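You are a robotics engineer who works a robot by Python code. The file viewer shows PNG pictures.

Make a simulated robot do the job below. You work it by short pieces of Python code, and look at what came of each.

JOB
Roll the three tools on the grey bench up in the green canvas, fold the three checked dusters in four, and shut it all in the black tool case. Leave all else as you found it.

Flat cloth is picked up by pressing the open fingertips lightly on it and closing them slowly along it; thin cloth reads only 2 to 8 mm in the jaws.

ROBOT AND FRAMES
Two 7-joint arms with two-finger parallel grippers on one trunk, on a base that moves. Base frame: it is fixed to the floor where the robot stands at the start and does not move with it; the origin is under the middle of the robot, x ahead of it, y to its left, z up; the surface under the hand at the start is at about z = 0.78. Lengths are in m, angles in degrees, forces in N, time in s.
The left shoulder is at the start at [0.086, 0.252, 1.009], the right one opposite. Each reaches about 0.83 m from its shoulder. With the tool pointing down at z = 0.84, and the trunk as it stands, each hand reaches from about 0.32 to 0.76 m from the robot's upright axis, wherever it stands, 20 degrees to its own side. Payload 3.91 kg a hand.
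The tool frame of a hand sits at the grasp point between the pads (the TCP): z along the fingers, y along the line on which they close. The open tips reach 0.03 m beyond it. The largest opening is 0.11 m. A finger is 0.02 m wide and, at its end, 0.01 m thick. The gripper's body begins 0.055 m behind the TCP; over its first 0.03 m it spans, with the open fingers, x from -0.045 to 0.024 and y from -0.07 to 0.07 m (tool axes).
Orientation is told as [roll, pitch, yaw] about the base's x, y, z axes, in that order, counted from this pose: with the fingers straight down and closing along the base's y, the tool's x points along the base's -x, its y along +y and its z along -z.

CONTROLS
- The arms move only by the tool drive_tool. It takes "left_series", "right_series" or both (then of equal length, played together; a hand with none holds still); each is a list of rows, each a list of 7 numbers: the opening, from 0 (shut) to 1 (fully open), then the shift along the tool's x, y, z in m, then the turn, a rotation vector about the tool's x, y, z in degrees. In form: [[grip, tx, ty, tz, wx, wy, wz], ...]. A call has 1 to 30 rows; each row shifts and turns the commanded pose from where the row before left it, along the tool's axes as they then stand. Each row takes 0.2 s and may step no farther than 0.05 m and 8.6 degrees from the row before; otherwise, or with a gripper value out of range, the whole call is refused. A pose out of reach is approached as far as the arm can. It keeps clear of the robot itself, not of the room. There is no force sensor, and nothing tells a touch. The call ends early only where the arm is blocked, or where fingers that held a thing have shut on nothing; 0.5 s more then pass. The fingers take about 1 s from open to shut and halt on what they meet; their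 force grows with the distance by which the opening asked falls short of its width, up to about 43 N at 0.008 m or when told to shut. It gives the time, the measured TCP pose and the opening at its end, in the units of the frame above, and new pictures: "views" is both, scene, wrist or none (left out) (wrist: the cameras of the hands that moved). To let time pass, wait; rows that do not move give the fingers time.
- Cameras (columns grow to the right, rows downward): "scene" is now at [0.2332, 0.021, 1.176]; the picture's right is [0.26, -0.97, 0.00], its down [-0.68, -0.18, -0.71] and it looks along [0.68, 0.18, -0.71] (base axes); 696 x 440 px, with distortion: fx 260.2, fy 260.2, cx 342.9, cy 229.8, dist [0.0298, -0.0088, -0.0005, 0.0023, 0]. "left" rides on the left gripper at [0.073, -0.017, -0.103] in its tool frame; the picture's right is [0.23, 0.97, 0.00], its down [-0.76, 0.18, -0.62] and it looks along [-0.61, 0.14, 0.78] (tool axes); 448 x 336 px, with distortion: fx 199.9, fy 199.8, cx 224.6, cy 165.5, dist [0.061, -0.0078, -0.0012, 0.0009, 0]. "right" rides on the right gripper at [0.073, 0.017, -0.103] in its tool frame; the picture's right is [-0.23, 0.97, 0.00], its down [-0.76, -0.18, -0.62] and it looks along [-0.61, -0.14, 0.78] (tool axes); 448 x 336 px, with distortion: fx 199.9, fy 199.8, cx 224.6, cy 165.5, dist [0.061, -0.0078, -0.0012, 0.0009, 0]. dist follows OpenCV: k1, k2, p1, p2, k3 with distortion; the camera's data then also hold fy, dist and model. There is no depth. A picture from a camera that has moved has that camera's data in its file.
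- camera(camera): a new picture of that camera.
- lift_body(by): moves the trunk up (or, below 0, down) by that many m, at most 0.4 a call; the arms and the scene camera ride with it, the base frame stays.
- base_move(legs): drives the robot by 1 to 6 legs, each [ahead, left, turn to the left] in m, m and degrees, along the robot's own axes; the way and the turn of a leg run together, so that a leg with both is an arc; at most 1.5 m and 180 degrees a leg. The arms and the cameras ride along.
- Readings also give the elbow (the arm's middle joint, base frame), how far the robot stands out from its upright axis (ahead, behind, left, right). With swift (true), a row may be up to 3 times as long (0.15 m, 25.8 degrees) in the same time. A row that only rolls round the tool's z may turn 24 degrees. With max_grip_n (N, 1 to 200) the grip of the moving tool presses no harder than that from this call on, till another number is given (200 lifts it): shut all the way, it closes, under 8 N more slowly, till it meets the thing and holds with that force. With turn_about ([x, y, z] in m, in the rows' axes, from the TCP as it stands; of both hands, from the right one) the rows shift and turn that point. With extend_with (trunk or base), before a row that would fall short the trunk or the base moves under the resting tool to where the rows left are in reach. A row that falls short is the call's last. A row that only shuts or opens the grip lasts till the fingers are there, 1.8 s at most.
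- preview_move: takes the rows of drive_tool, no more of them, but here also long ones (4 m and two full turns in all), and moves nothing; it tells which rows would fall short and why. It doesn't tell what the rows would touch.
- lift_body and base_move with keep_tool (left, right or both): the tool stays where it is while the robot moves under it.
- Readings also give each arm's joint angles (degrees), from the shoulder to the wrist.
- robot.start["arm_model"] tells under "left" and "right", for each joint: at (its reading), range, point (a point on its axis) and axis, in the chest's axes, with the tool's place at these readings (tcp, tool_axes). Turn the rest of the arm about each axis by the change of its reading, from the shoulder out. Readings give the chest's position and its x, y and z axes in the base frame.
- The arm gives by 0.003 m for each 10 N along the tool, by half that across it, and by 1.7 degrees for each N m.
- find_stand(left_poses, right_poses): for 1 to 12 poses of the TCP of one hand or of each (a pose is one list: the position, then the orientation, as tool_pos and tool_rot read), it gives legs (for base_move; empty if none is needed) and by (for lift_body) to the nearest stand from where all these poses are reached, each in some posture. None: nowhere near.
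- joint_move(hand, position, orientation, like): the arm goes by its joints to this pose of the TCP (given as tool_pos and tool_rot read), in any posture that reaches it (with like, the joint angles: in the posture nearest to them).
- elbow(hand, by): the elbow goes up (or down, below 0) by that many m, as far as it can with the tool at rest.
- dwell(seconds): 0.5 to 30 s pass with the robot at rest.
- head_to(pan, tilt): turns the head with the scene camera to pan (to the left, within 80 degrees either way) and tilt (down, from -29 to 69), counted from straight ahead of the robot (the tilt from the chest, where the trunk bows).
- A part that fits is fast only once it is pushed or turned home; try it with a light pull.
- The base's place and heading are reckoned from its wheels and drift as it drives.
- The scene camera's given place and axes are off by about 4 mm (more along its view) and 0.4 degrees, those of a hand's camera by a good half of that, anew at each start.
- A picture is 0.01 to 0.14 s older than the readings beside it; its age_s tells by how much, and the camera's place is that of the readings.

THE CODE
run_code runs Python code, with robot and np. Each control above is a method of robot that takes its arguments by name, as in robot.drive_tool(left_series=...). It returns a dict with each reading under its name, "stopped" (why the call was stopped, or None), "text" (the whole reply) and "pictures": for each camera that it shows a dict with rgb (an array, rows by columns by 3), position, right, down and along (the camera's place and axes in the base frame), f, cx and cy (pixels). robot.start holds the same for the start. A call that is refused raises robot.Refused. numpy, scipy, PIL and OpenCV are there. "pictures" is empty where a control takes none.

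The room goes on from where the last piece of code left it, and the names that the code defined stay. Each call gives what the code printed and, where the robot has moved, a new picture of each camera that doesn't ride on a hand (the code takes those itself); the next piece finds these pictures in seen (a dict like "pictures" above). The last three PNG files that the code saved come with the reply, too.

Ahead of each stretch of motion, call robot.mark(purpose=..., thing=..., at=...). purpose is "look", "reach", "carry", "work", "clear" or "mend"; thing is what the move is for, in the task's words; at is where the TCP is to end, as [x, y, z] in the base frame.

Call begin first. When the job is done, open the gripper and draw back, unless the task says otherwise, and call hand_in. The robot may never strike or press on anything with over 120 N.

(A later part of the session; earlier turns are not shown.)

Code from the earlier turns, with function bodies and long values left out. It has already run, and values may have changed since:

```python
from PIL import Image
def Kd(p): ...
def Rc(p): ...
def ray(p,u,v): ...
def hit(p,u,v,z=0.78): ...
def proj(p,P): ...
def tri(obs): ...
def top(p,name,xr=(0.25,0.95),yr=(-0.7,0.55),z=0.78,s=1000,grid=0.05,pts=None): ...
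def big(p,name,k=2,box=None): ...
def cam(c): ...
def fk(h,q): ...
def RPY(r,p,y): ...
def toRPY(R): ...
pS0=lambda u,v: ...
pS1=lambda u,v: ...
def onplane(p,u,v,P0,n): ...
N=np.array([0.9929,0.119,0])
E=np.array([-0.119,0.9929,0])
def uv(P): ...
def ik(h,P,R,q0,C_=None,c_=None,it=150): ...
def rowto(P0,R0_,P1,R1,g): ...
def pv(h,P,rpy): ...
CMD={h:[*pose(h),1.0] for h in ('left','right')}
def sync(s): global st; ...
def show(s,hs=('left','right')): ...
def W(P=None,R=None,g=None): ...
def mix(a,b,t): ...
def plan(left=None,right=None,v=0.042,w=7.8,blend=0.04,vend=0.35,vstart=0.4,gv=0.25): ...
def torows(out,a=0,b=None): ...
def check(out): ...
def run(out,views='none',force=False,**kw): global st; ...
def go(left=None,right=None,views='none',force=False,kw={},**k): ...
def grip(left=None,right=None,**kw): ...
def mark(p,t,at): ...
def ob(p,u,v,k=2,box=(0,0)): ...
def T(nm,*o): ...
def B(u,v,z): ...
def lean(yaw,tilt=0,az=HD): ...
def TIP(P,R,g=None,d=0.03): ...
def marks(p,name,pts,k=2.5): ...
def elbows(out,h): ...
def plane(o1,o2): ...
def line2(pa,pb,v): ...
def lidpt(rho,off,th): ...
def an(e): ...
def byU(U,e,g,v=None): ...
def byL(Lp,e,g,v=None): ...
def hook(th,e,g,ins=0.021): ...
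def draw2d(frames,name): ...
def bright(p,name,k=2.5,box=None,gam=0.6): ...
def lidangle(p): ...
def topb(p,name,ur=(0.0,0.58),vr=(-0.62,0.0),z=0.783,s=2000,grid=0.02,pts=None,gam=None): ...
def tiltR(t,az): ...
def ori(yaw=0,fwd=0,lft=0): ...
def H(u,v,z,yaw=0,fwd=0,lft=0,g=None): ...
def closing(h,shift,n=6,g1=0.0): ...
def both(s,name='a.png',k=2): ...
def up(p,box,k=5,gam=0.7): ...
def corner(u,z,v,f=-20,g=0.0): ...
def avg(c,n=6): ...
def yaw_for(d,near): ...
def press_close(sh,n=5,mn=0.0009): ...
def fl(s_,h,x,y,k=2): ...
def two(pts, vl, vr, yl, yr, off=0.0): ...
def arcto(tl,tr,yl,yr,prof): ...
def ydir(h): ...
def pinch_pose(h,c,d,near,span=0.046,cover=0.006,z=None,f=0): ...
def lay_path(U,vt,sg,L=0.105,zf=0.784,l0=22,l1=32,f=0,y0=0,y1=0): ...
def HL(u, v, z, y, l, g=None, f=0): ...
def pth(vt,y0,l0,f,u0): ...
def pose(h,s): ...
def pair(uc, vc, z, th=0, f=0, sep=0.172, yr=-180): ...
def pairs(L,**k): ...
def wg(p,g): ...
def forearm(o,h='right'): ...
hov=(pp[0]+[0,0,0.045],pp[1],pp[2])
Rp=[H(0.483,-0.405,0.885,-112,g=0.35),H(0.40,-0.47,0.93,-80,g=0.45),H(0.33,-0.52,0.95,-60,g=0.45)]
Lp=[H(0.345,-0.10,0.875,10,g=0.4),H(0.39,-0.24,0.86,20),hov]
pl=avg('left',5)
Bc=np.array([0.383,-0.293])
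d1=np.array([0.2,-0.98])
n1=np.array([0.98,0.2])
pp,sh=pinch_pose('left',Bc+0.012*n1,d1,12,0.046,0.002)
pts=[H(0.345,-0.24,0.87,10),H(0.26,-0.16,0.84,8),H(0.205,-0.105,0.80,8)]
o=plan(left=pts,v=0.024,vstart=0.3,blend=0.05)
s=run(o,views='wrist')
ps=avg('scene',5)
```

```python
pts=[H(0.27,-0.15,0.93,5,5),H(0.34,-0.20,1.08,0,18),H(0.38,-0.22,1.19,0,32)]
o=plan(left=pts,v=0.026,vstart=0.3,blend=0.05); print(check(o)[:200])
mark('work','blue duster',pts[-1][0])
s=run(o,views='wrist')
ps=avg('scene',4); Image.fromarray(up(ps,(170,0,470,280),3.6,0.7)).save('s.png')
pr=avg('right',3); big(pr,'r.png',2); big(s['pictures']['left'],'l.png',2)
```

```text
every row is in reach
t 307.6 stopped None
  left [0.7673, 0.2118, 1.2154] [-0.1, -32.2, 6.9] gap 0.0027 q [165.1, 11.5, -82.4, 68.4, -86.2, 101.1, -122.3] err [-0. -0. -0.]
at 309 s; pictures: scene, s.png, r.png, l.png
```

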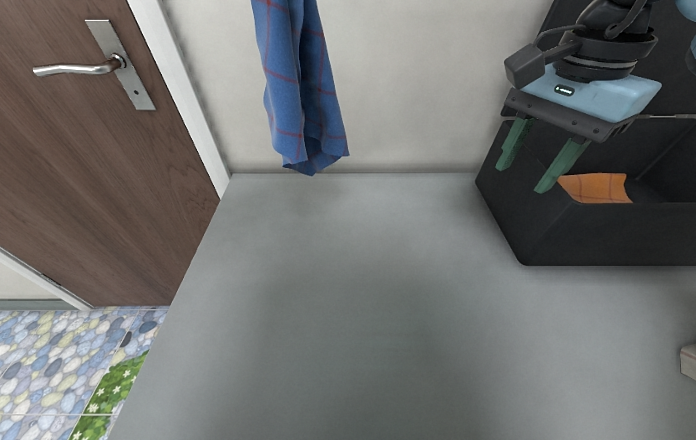

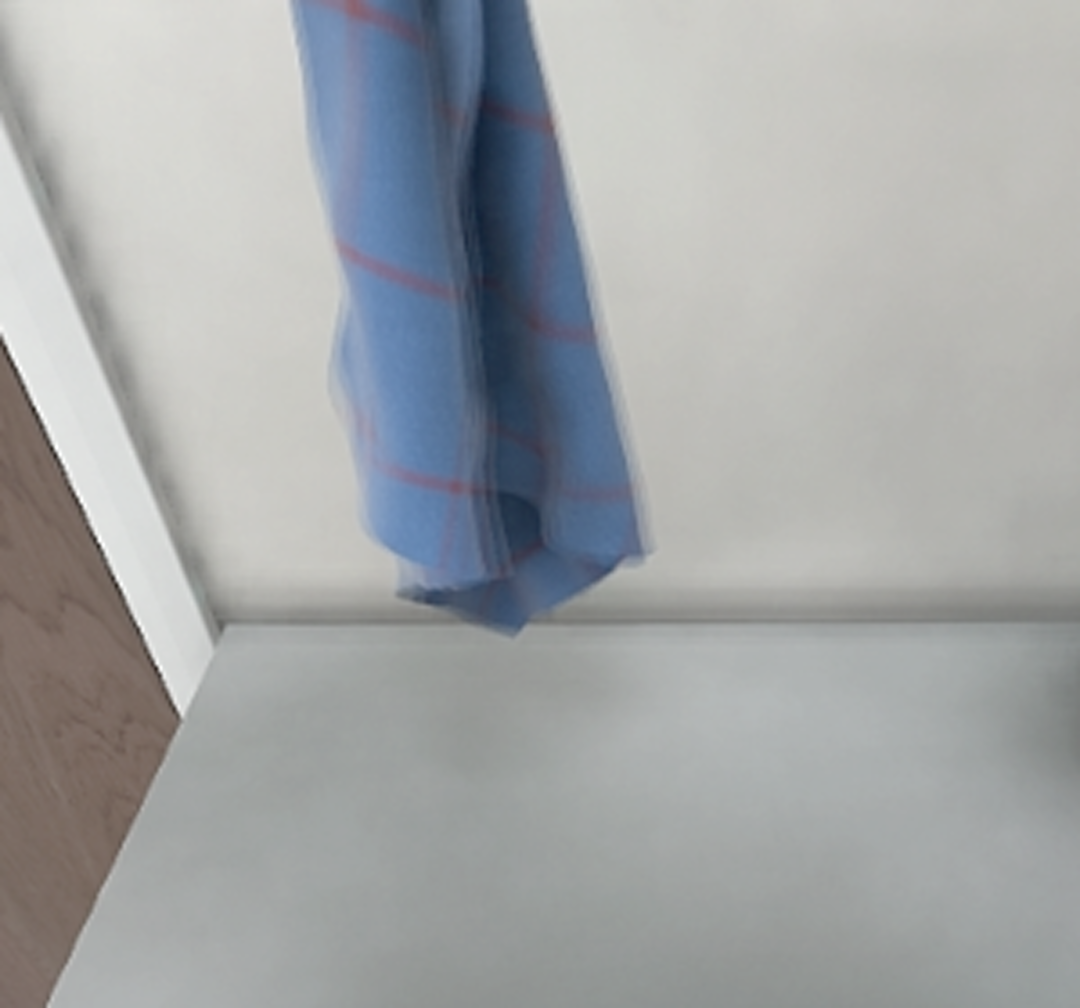

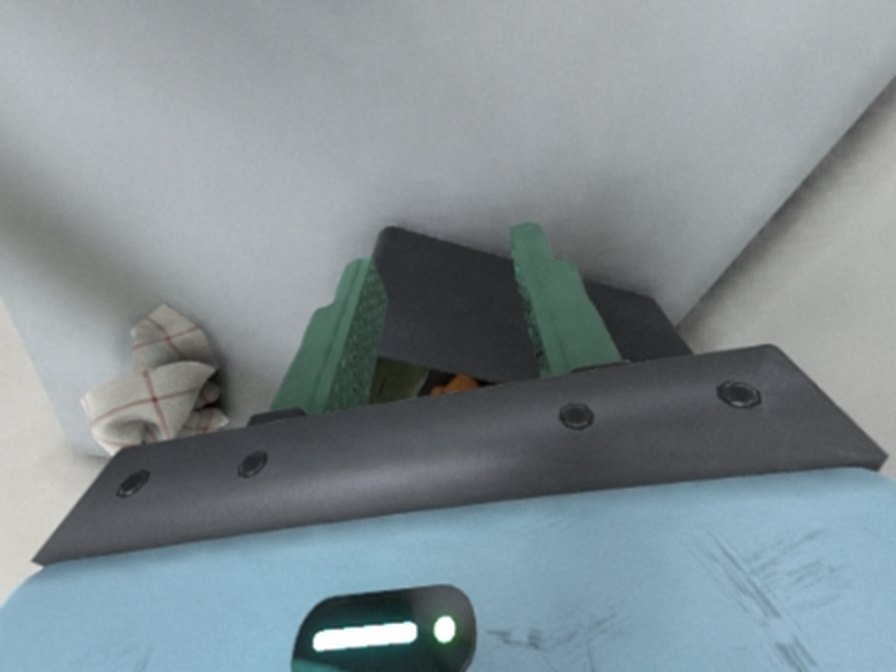

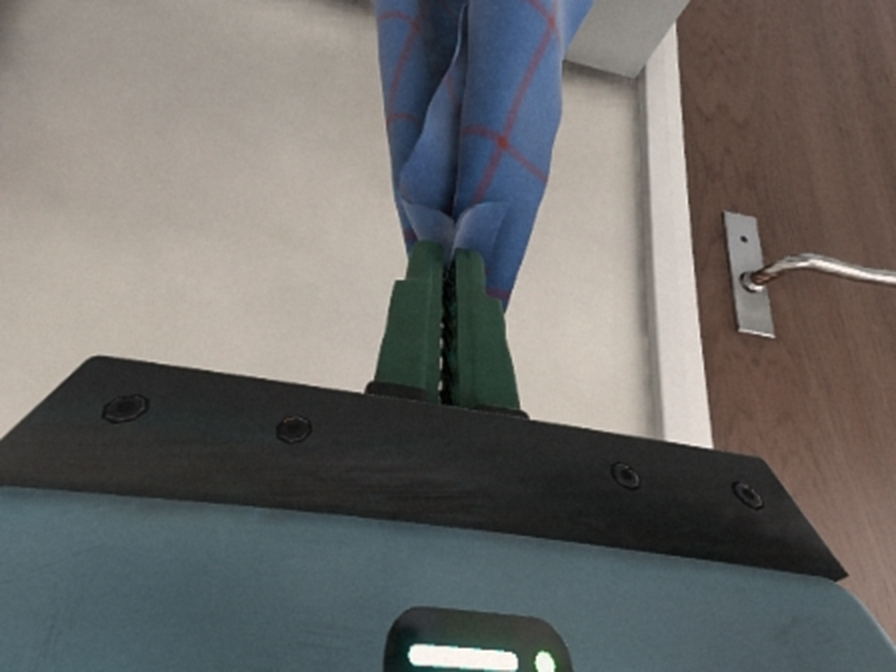

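```python
ps=cam('scene'); Image.fromarray(up(ps,(220,0,380,200),5.5,0.6)).save('s.png')
pl=cam('left'); Image.fromarray(up(pl,(140,0,340,170),5.5,0.6)[::-1,::-1]).save('l.png')
```

```text
at 311 s; pictures: s.png, l.png
```

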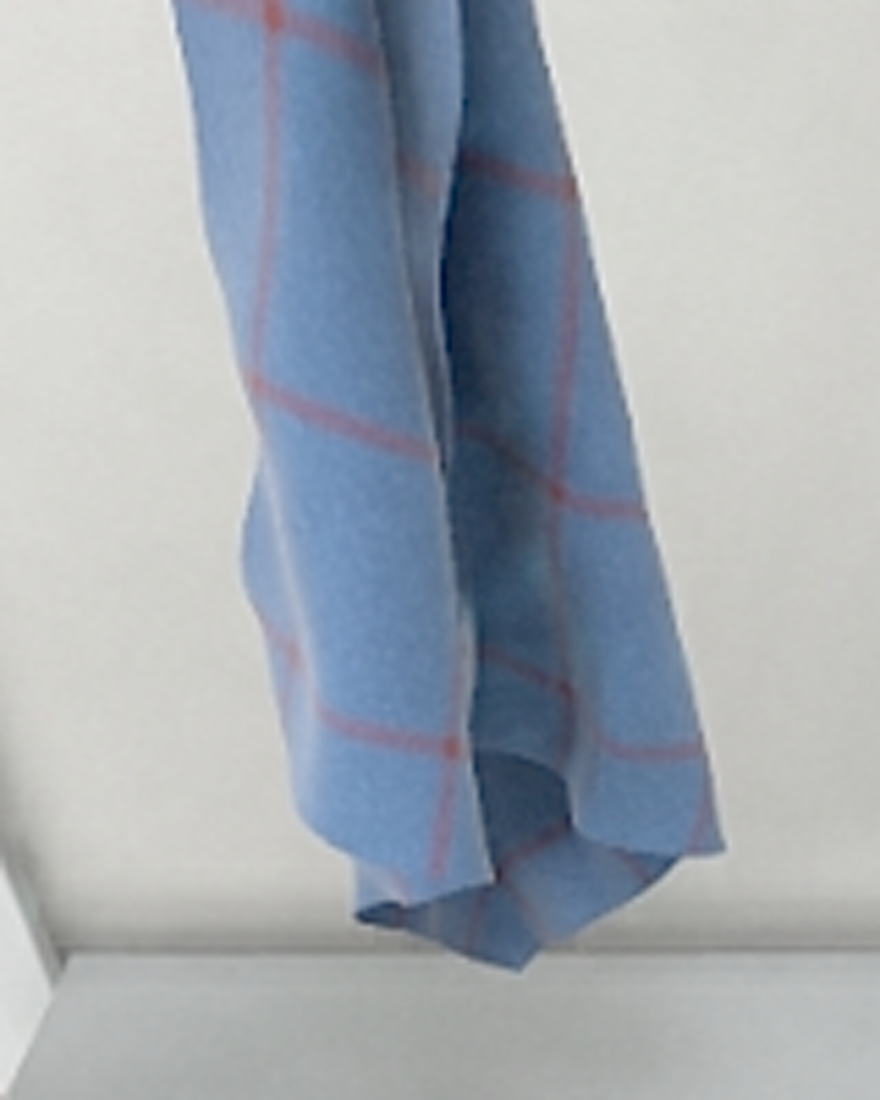

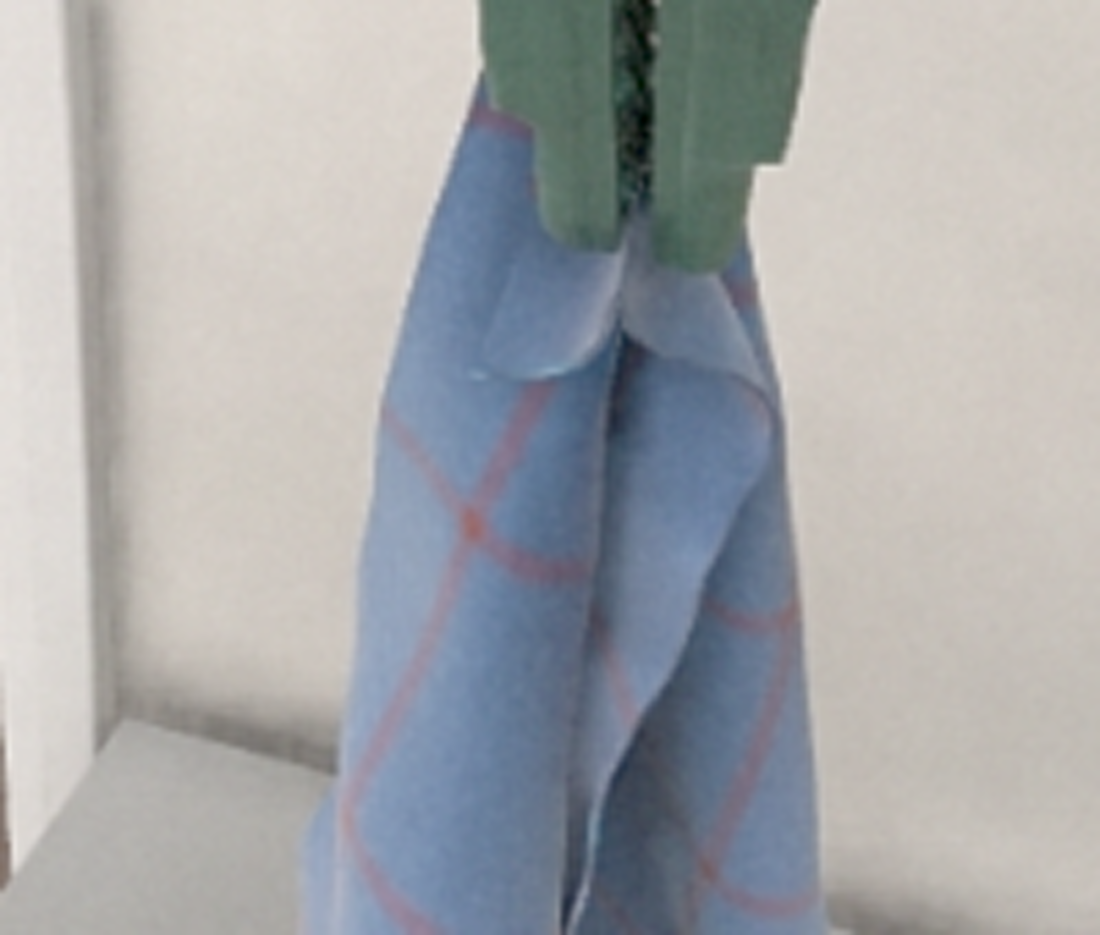

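```python
pts=[H(0.425,-0.315,1.165,35,30),H(0.405,-0.295,1.11,40,26),H(0.315,-0.195,0.96,40,14),H(0.225,-0.09,0.815,40,0)]
o=plan(left=pts,v=0.026,vstart=0.3,blend=0.03); print(check(o)[:200])
mark('work','blue duster',pts[-1][0])
s=run(o,views='wrist')
ps=avg('scene',5); topb(ps,'t.png',(0.14,0.56),(-0.50,-0.04),z=0.783,s=2400,gam=0.7)
big(s['pictures']['left'],'l.png',2)
```

```text
every row is in reach
t 315.6 stopped None
  left [0.6135, 0.3245, 0.8444] [-0.2, 0.0, 46.7] gap 0.0027 q [134.6, 47.1, -95.6, 125.5, -84.2, 87.2, -62.2] err [-0.001  0.    -0.001]
at 316 s; pictures: scene, t.png, l.png
```

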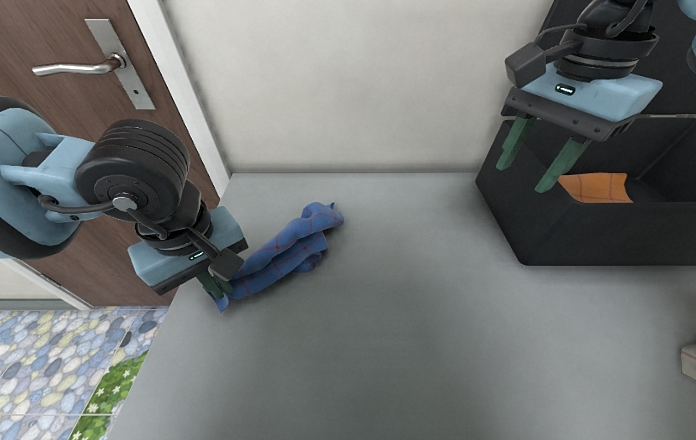

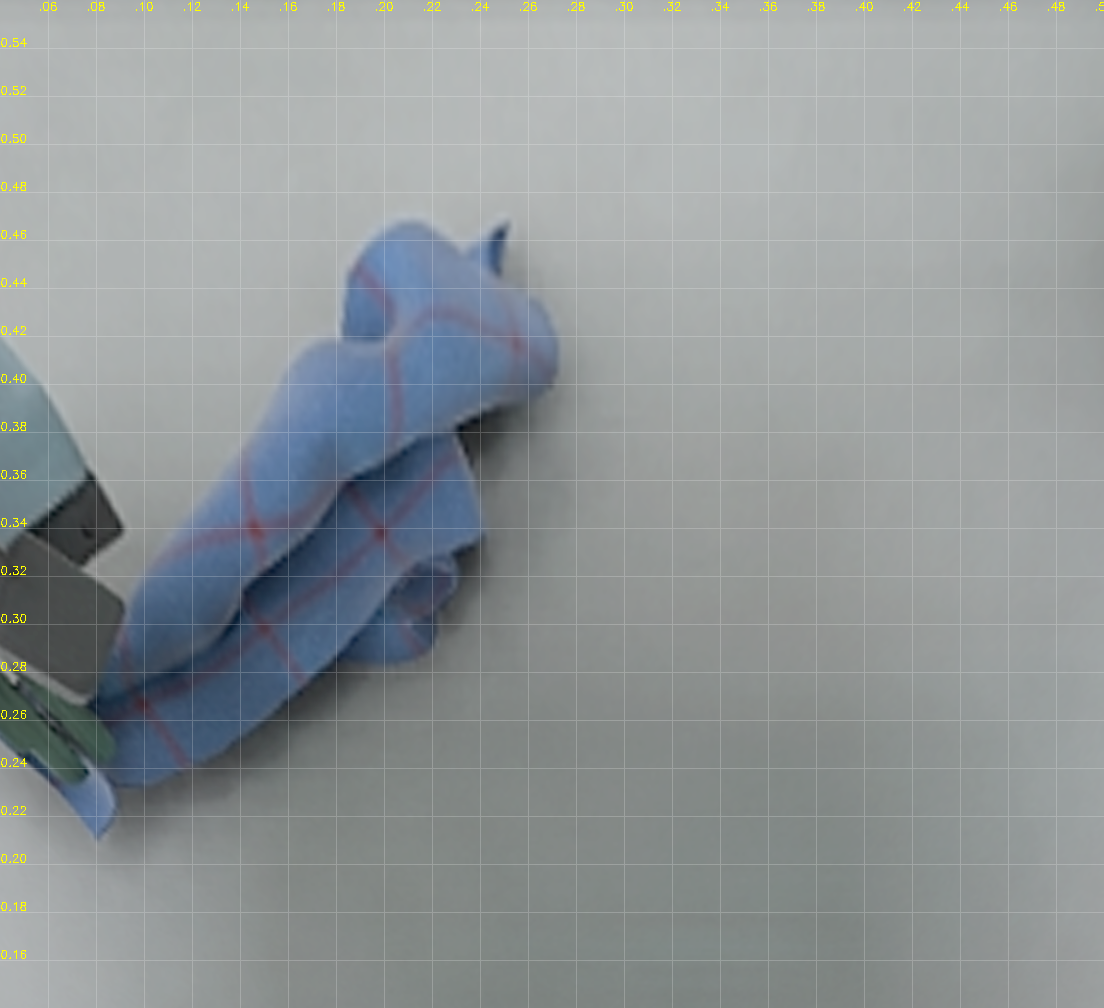

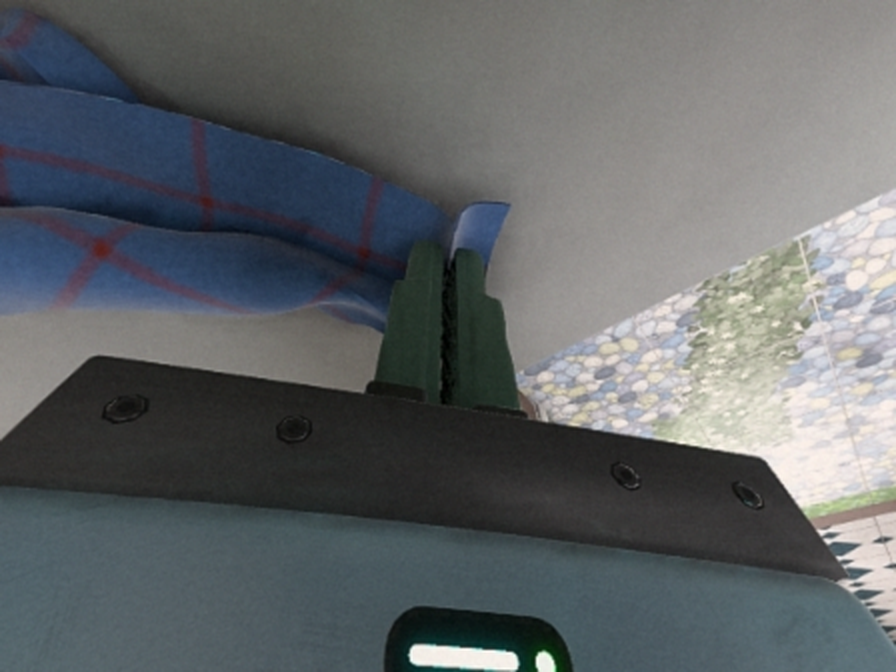

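```python
tg=H(0.335,-0.265,0.875,35,g=0.45)
mark('reach','blue duster',tg[0])
o=plan(right=[H(0.33,-0.40,0.92,0),tg]); print(check(o)[:200])
s=run(o,views='wrist')
pr=avg('right',5); Image.fromarray(up(pr,(100,0,420,200),3.6,0.6)[::-1,::-1]).save('r.png')
Image.fromarray(up(ps,(260,190,360,290),10,0.6)).save('s.png')
```

```text
every row is in reach
t 318.8 stopped None
  right [0.7446, 0.1639, 0.9043] [-0.1, 0.0, 41.7] gap 0.049 q [133.1, 9.3, -86.2, 81.1, -83.1, 96.3, -142.3] err [ 0.     0.    -0.001]
at 319 s; pictures: scene, r.png, s.png
```

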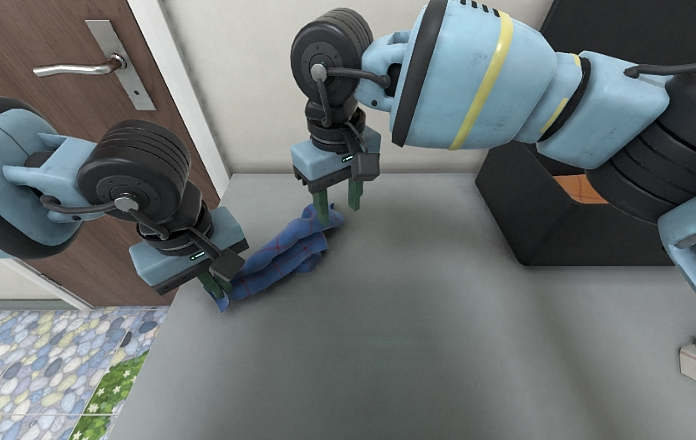

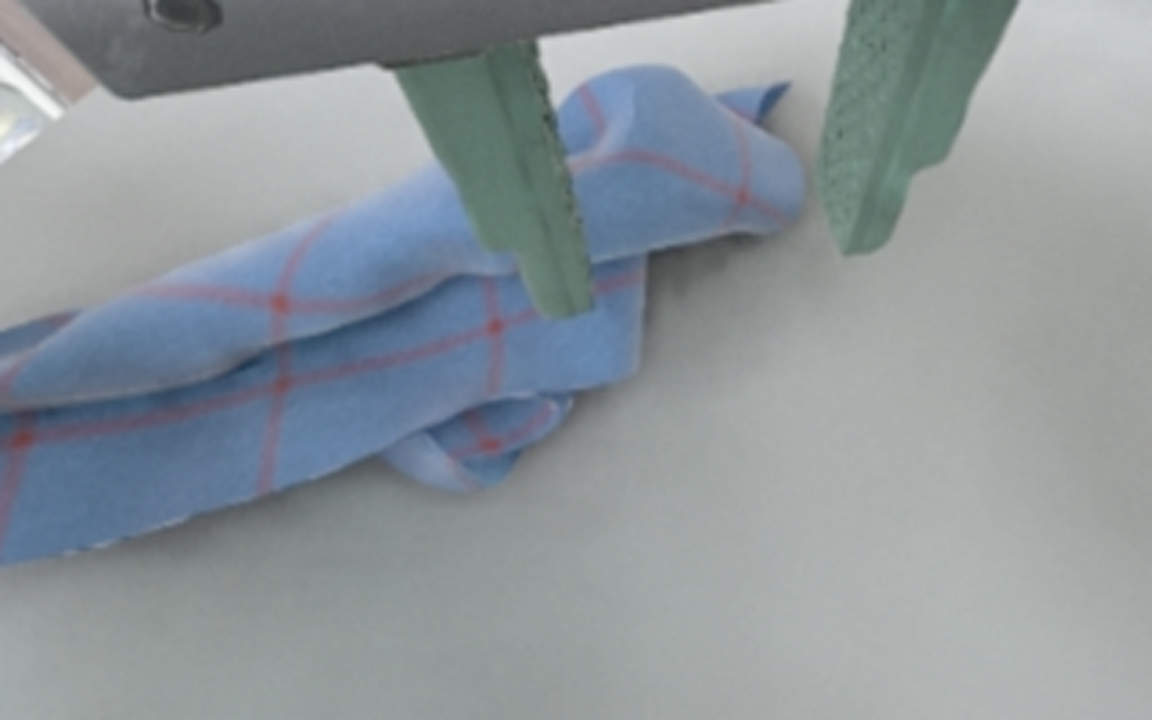

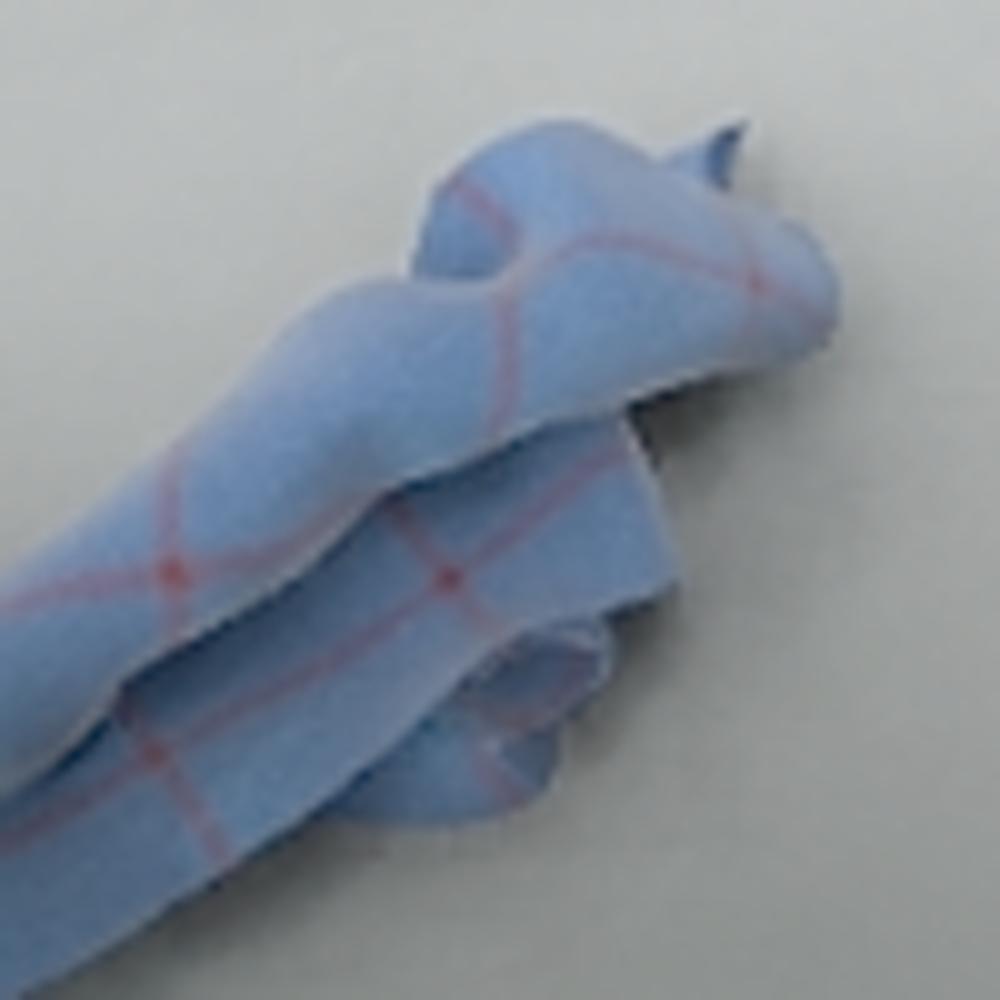

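```python
ps=avg('scene',6)
def rr(x,y): return (pr,420-(x+.5)/3.6-.5,200-(y+.5)/3.6-.5)
def ss(x,y): return ob(ps,x,y,10,(260,190))
Image.fromarray(up(ps,(260,190,360,290),10,0.6)).save('s.png')
T('cross4',rr(495,327),ss(450,578));T('cross3',rr(281,383),ss(156,753));T('foldend',rr(638,372),ss(678,580));T('line at fold',rr(640,275),ss(627,455));T('bunch',rr(572,402),ss(610,640));T('edge4',rr(497,398),ss(490,640));T('edge3',rr(262,494),ss(228,865))
T('lobe cross',rr(742,197),ss(757,288))
print(uv(CMD['left'][0]))
```

```text
cross4 [0.727 0.224 0.799] uv [ 0.325 -0.203  0.799] [0.001 0.001]
cross3 [0.686 0.268 0.795] uv [ 0.29  -0.154  0.795] [0.001 0.001]
foldend [0.738 0.183 0.79 ] uv [ 0.331 -0.245  0.79 ] [0.003 0.003]
line at fold [0.764 0.198 0.794] uv [ 0.359 -0.234  0.794] [0.002 0.002]
bunch [0.721 0.194 0.793] uv [ 0.316 -0.232  0.793] [0.002 0.002]
edge4 [0.711 0.211 0.802] uv [ 0.308 -0.214  0.802] [0.003 0.003]
edge3 [0.665 0.249 0.797] uv [ 0.266 -0.171  0.797] [0.001 0.001]
lobe cross [0.797 0.177 0.81 ] uv [ 0.389 -0.258  0.81 ] [0.001 0.001]
[ 0.225 -0.09   0.845]
at 319 s; pictures: s.png
```

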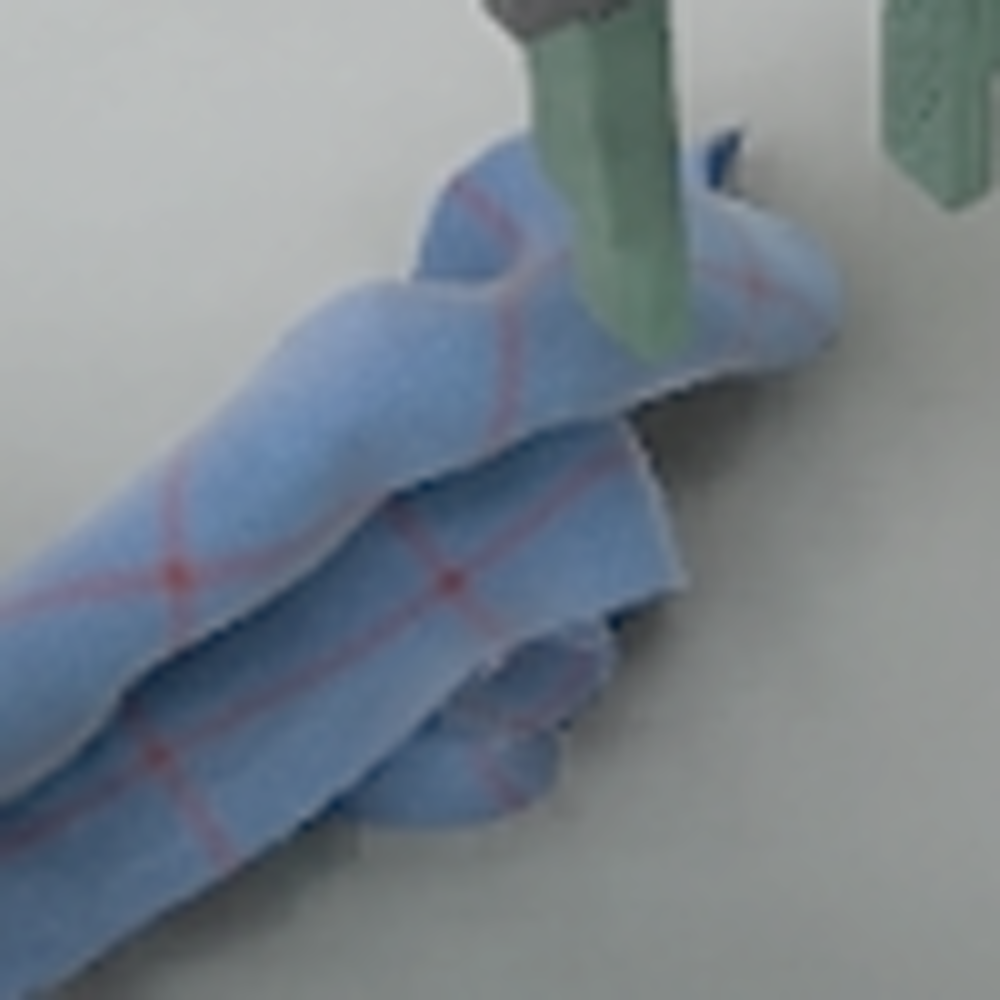

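```python
Pf=np.array([0.343,-0.240]); d=np.array([-0.48,0.88])
pp,sh=pinch_pose('right',Pf,d,29,0.036,-0.013,z=0.7812)
o=plan(right=[(pp[0]+[0,0,0.035],pp[1],pp[2]),pp],vend=0.15,blend=0.008,v=0.025); print(check(o)[:200])
s=run(o,views='wrist')
big(s['pictures']['right'],'r1.png',2)
mark('work','blue duster',pp[0]+sh)
s=run({'right':closing('right',sh,8)},views='wrist')
big(s['pictures']['right'],'r0.png',2)
if s['right_finger_gap']>0.0015:
    s=go(right=[(CMD['right'][0]+0.004*(d[0]*N+d[1]*E)+[0,0,0.04],None,None)],views='wrist',v=0.012,vstart=0.3)
    big(s['pictures']['right'],'r.png',2)
print(uv(CMD['left'][0]),uv(CMD['right'][0]),np.linalg.norm(CMD['left'][0]-CMD['right'][0]))
```

```text
every row is in reach
t 320.6 stopped None
  right [0.7462, 0.1934, 0.8141] [0.4, -0.1, 35.6] gap 0.036 q [126.1, 4.8, -92.1, 77.2, -88.5, 87.8, -136.3] err [-0.    -0.     0.003]
t 322.8 stopped None
  right [0.7364, 0.2078, 0.8153] [0.3, -0.3, 35.4] gap 0.0077 q [126.1, 2.7, -92.0, 76.8, -88.7, 87.9, -134.4] err [ 0.001 -0.001  0.004]
t 324.3 stopped None
  right [0.7335, 0.212, 0.8513] [0.0, 0.0, 35.5] gap 0.002 q [129.2, 1.8, -89.8, 76.1, -86.2, 91.3, -134.2] err [0.    0.001 0.   ]
[ 0.225 -0.09   0.845] [ 0.33  -0.216  0.851] 0.16439725357397206
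at 324 s; pictures: scene, r1.png, r0.png, r.png
```

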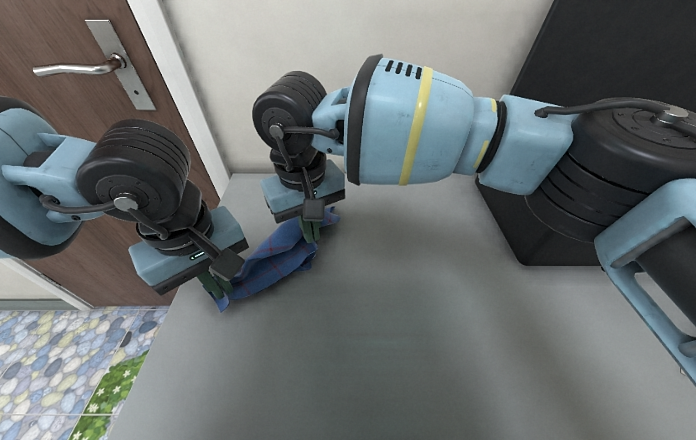

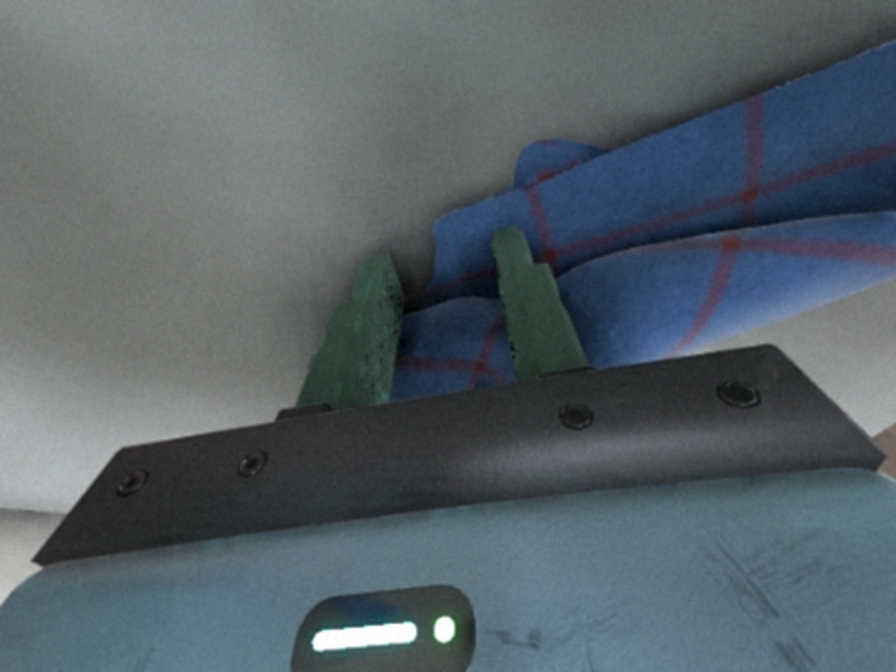

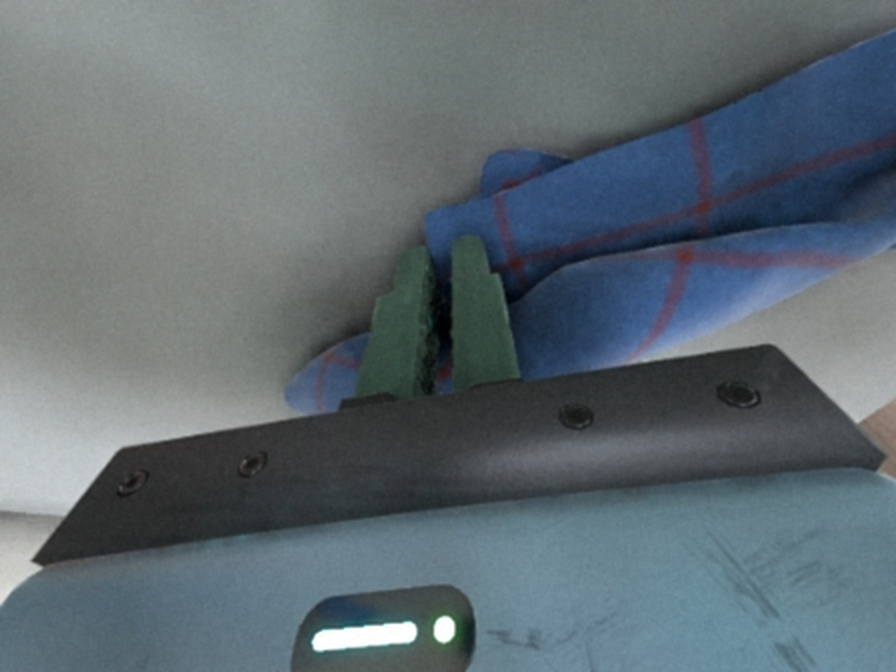

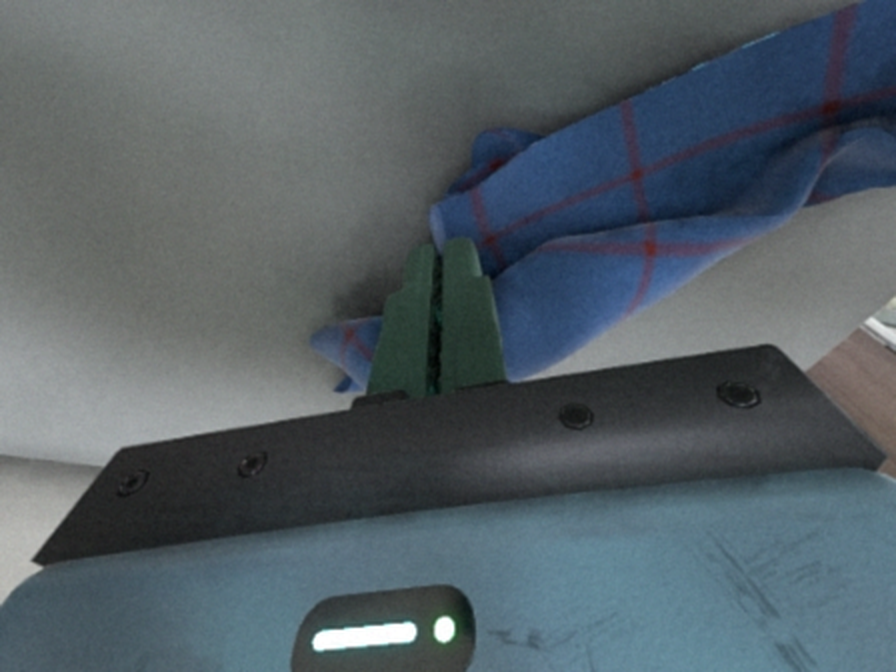

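```python
SEP=0.163
K=pairs([(0.28,-0.165,0.87,36,0),(0.283,-0.205,0.95,22,6),(0.287,-0.25,1.03,8,13),(0.29,-0.277,1.085,0,18)],sep=SEP,yr=0)
o=plan(**K,v=0.02,vstart=0.3); print(len(o['left']),check(o)[:300])
mark('work','blue duster',o['right'][-1][0])
s=run(o,views='wrist')
both(s,'a.png')
ps=cam('scene'); big(ps,'s.png',3,(170,0,520,330))
```

```text
17 every row is in reach
t 328.0 stopped None
  left [0.6814, 0.2251, 1.1139] [0.0, -18.0, 6.9] gap 0.0027 q [156.4, 22.7, -78.2, 95.5, -75.7, 105.3, -104.0] err [-0.001 -0.001  0.   ]
  right [0.7011, 0.0633, 1.1136] [0.2, -18.1, 6.6] gap 0.002 q [155.0, 24.7, -76.3, 97.0, -76.6, 106.8, -104.1] err [-0.    -0.001  0.   ]
at 329 s; pictures: scene, a.png, s.png
```

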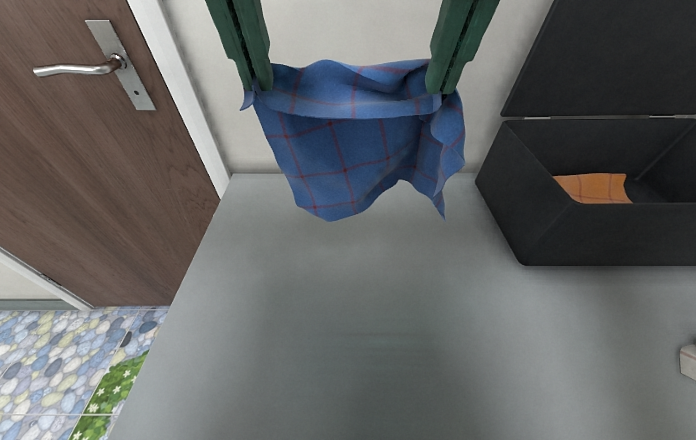

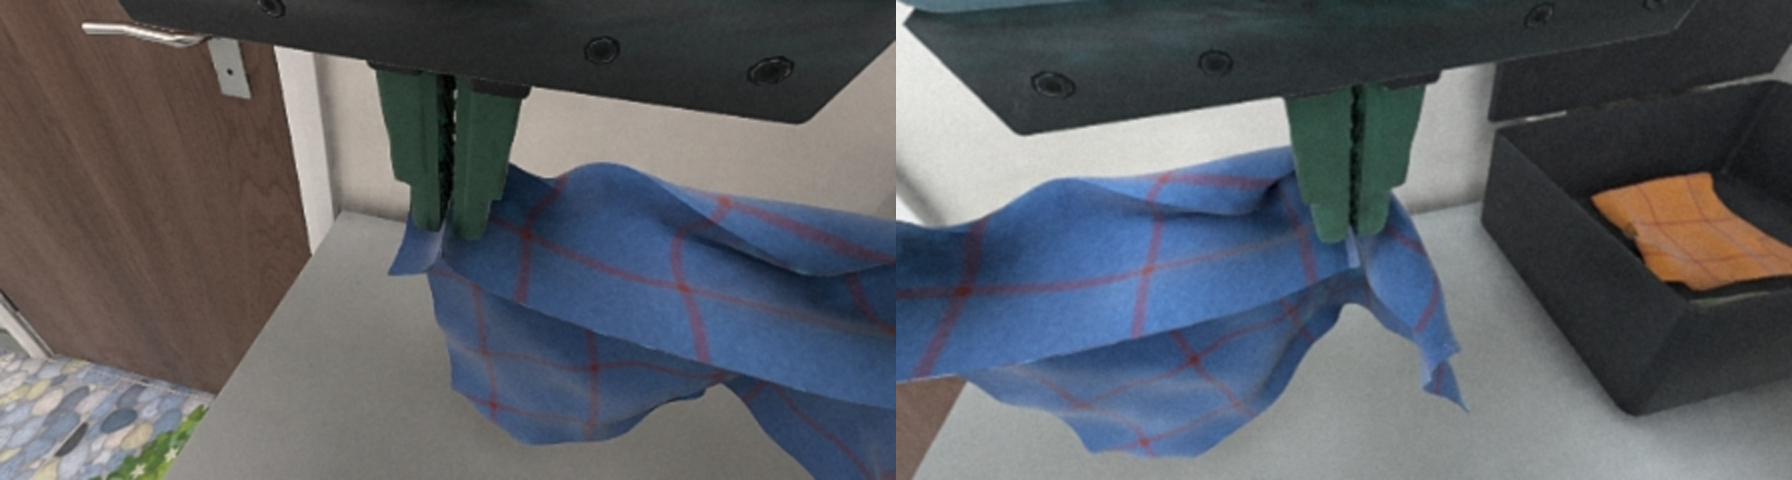

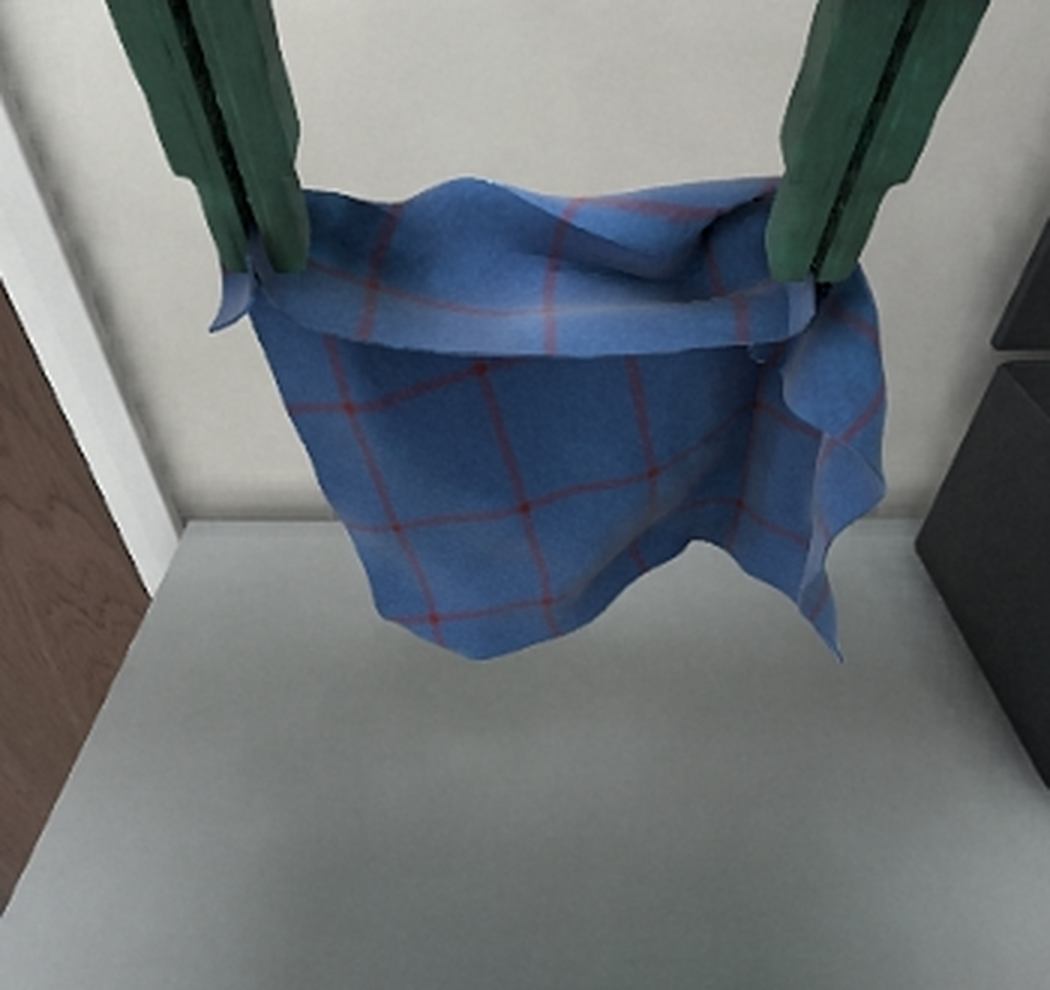

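```python
K=pairs([(0.262,-0.277,1.045,0,14),(0.30,-0.277,0.995,0,12),(0.39,-0.277,0.915,0,10),(0.47,-0.277,0.845,0,10),(0.515,-0.277,0.815,0,12)],sep=SEP,yr=0)
o=plan(**K,v=0.025,vstart=0.3,blend=0.025); print(len(o['left']),check(o)[:300])
mark('mend','blue duster',o['right'][-1][0])
s=run(o,views='wrist')
ps=avg('scene',4); topb(ps,'t.png',(0.18,0.58),(-0.52,-0.06),z=0.783,s=2400,gam=0.7)
```

```text
17 every row is in reach
t 333.2 stopped None
  left [0.9082, 0.2527, 0.844] [0.0, -11.9, 7.0] gap 0.0027 q [128.6, 5.7, -93.0, 47.2, -93.7, 81.4, -137.9] err [-0.    -0.001 -0.   ]
  right [0.9274, 0.0914, 0.8434] [-0.1, -11.9, 6.8] gap 0.002 q [127.9, 8.1, -91.4, 49.6, -95.3, 82.1, -137.9] err [-0.    -0.    -0.001]
at 334 s; pictures: scene, t.png
```

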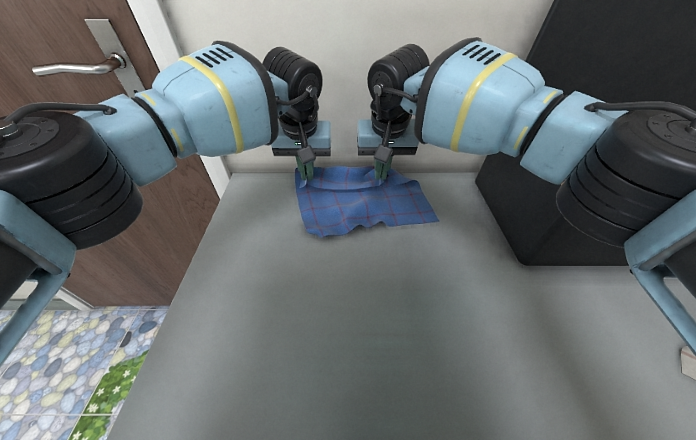

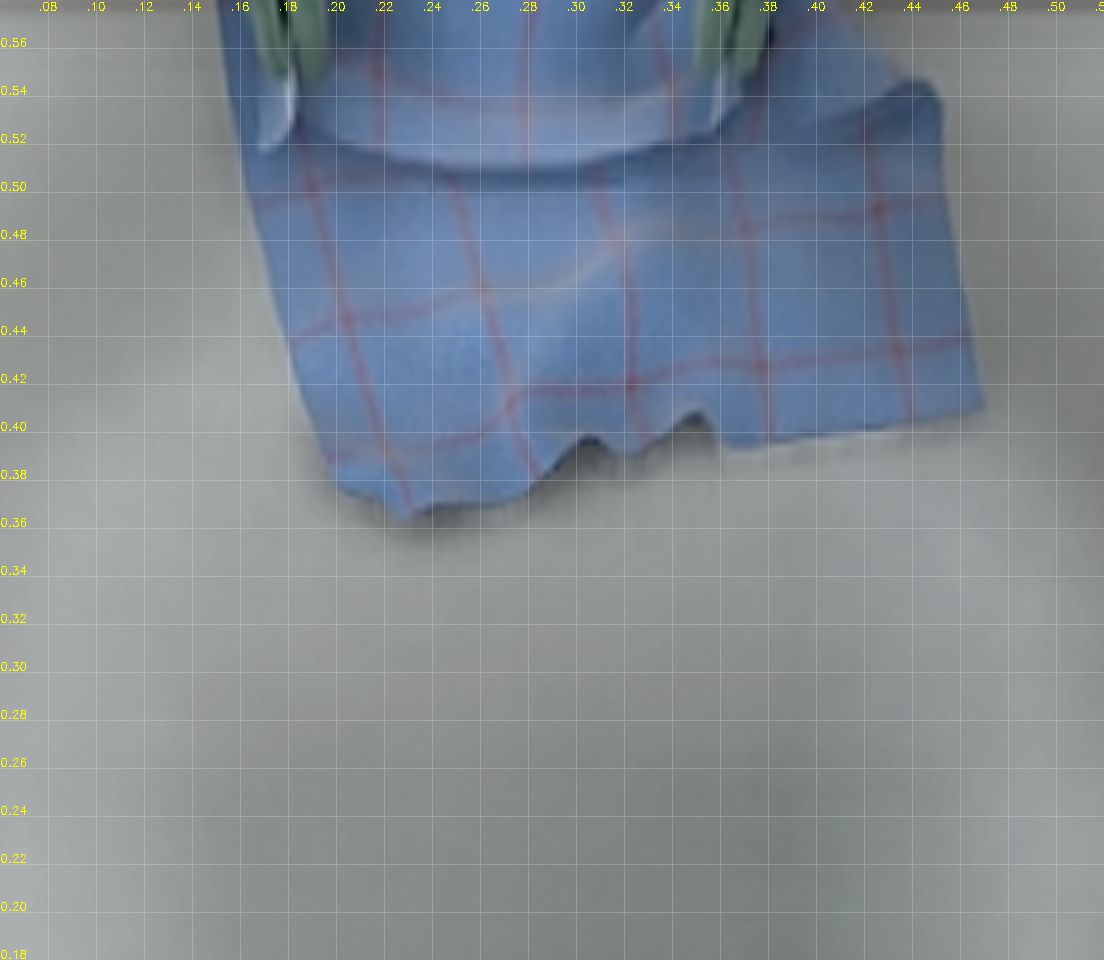

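```python
cl=np.array([0.362,-0.204]); dl=np.array([0.17,-0.985]); nl=np.array([0.985,0.17])
cr=np.array([0.411,-0.473]); dr=np.array([-0.14,0.99]); nr=np.array([0.99,0.14])
pL,shL=pinch_pose('left',cl+0.016*nl,dl,10,0.05,0.006); pR,shR=pinch_pose('right',cr+0.014*nr,dr,8,0.05,0.007)
a=pair(0.515,-0.277,0.818,0,12,sep=SEP,yr=0); b=pair(0.50,-0.29,0.865,3,8,sep=0.19,yr=0)
s=go(left=[wg(a[0],0.22)],right=[wg(a[1],0.22)],gv=0.12)
mark('reach','blue duster',pR[0])
def upz(p,dz): return (p[0]+[0,0,dz],p[1],p[2])
s=go(left=[wg(b[0],0.35),upz(pL,0.065),upz(pL,0.04)],right=[wg(b[1],0.35),upz(pR,0.065),upz(pR,0.04)],views='wrist',blend=0.025)
pl=avg('left',4); pr=avg('right',4)
a_=topb(pl,None,(0.32,0.46),(-0.30,-0.16),z=0.783,s=4500,gam=0.7,pts=[cl,uv(pL[0])[:2]])
b_=topb(pr,None,(0.36,0.50),(-0.52,-0.38),z=0.783,s=4500,gam=0.7,pts=[cr,uv(pR[0])[:2]])
n_=min(a_.shape[0],b_.shape[0]); Image.fromarray(np.hstack([a_[:n_],b_[:n_]])).save('t.png')
Image.fromarray(up(pl,(120,20,340,170),5,0.6)[::-1,::-1]).save('l.png')
```

```text
t 334.5 stopped None
  left [0.9081, 0.2527, 0.8469] [0.0, -12.0, 7.0] gap 0.0238 q [128.8, 5.7, -92.9, 47.3, -93.7, 81.6, -137.8] err [-0.    -0.001 -0.   ]
  right [0.9281, 0.0914, 0.8468] [0.0, -11.9, 6.8] gap 0.0245 q [128.2, 7.9, -91.3, 49.1, -95.2, 82.4, -138.2] err [ 0.    -0.    -0.001]
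t 336.3 stopped None
  left [0.7874, 0.2017, 0.8508] [0.1, -0.3, 16.6] gap 0.0498 q [130.1, 13.0, -91.9, 76.0, -85.5, 90.4, -107.4] err [-0.001 -0.001 -0.   ]
  right [0.8493, 0.0001, 0.8494] [0.3, 0.2, 15.0] gap 0.0505 q [128.0, 27.5, -89.2, 75.8, -87.8, 92.6, -139.7] err [-0.    -0.001 -0.   ]
at 336 s; pictures: scene, t.png, l.png
```

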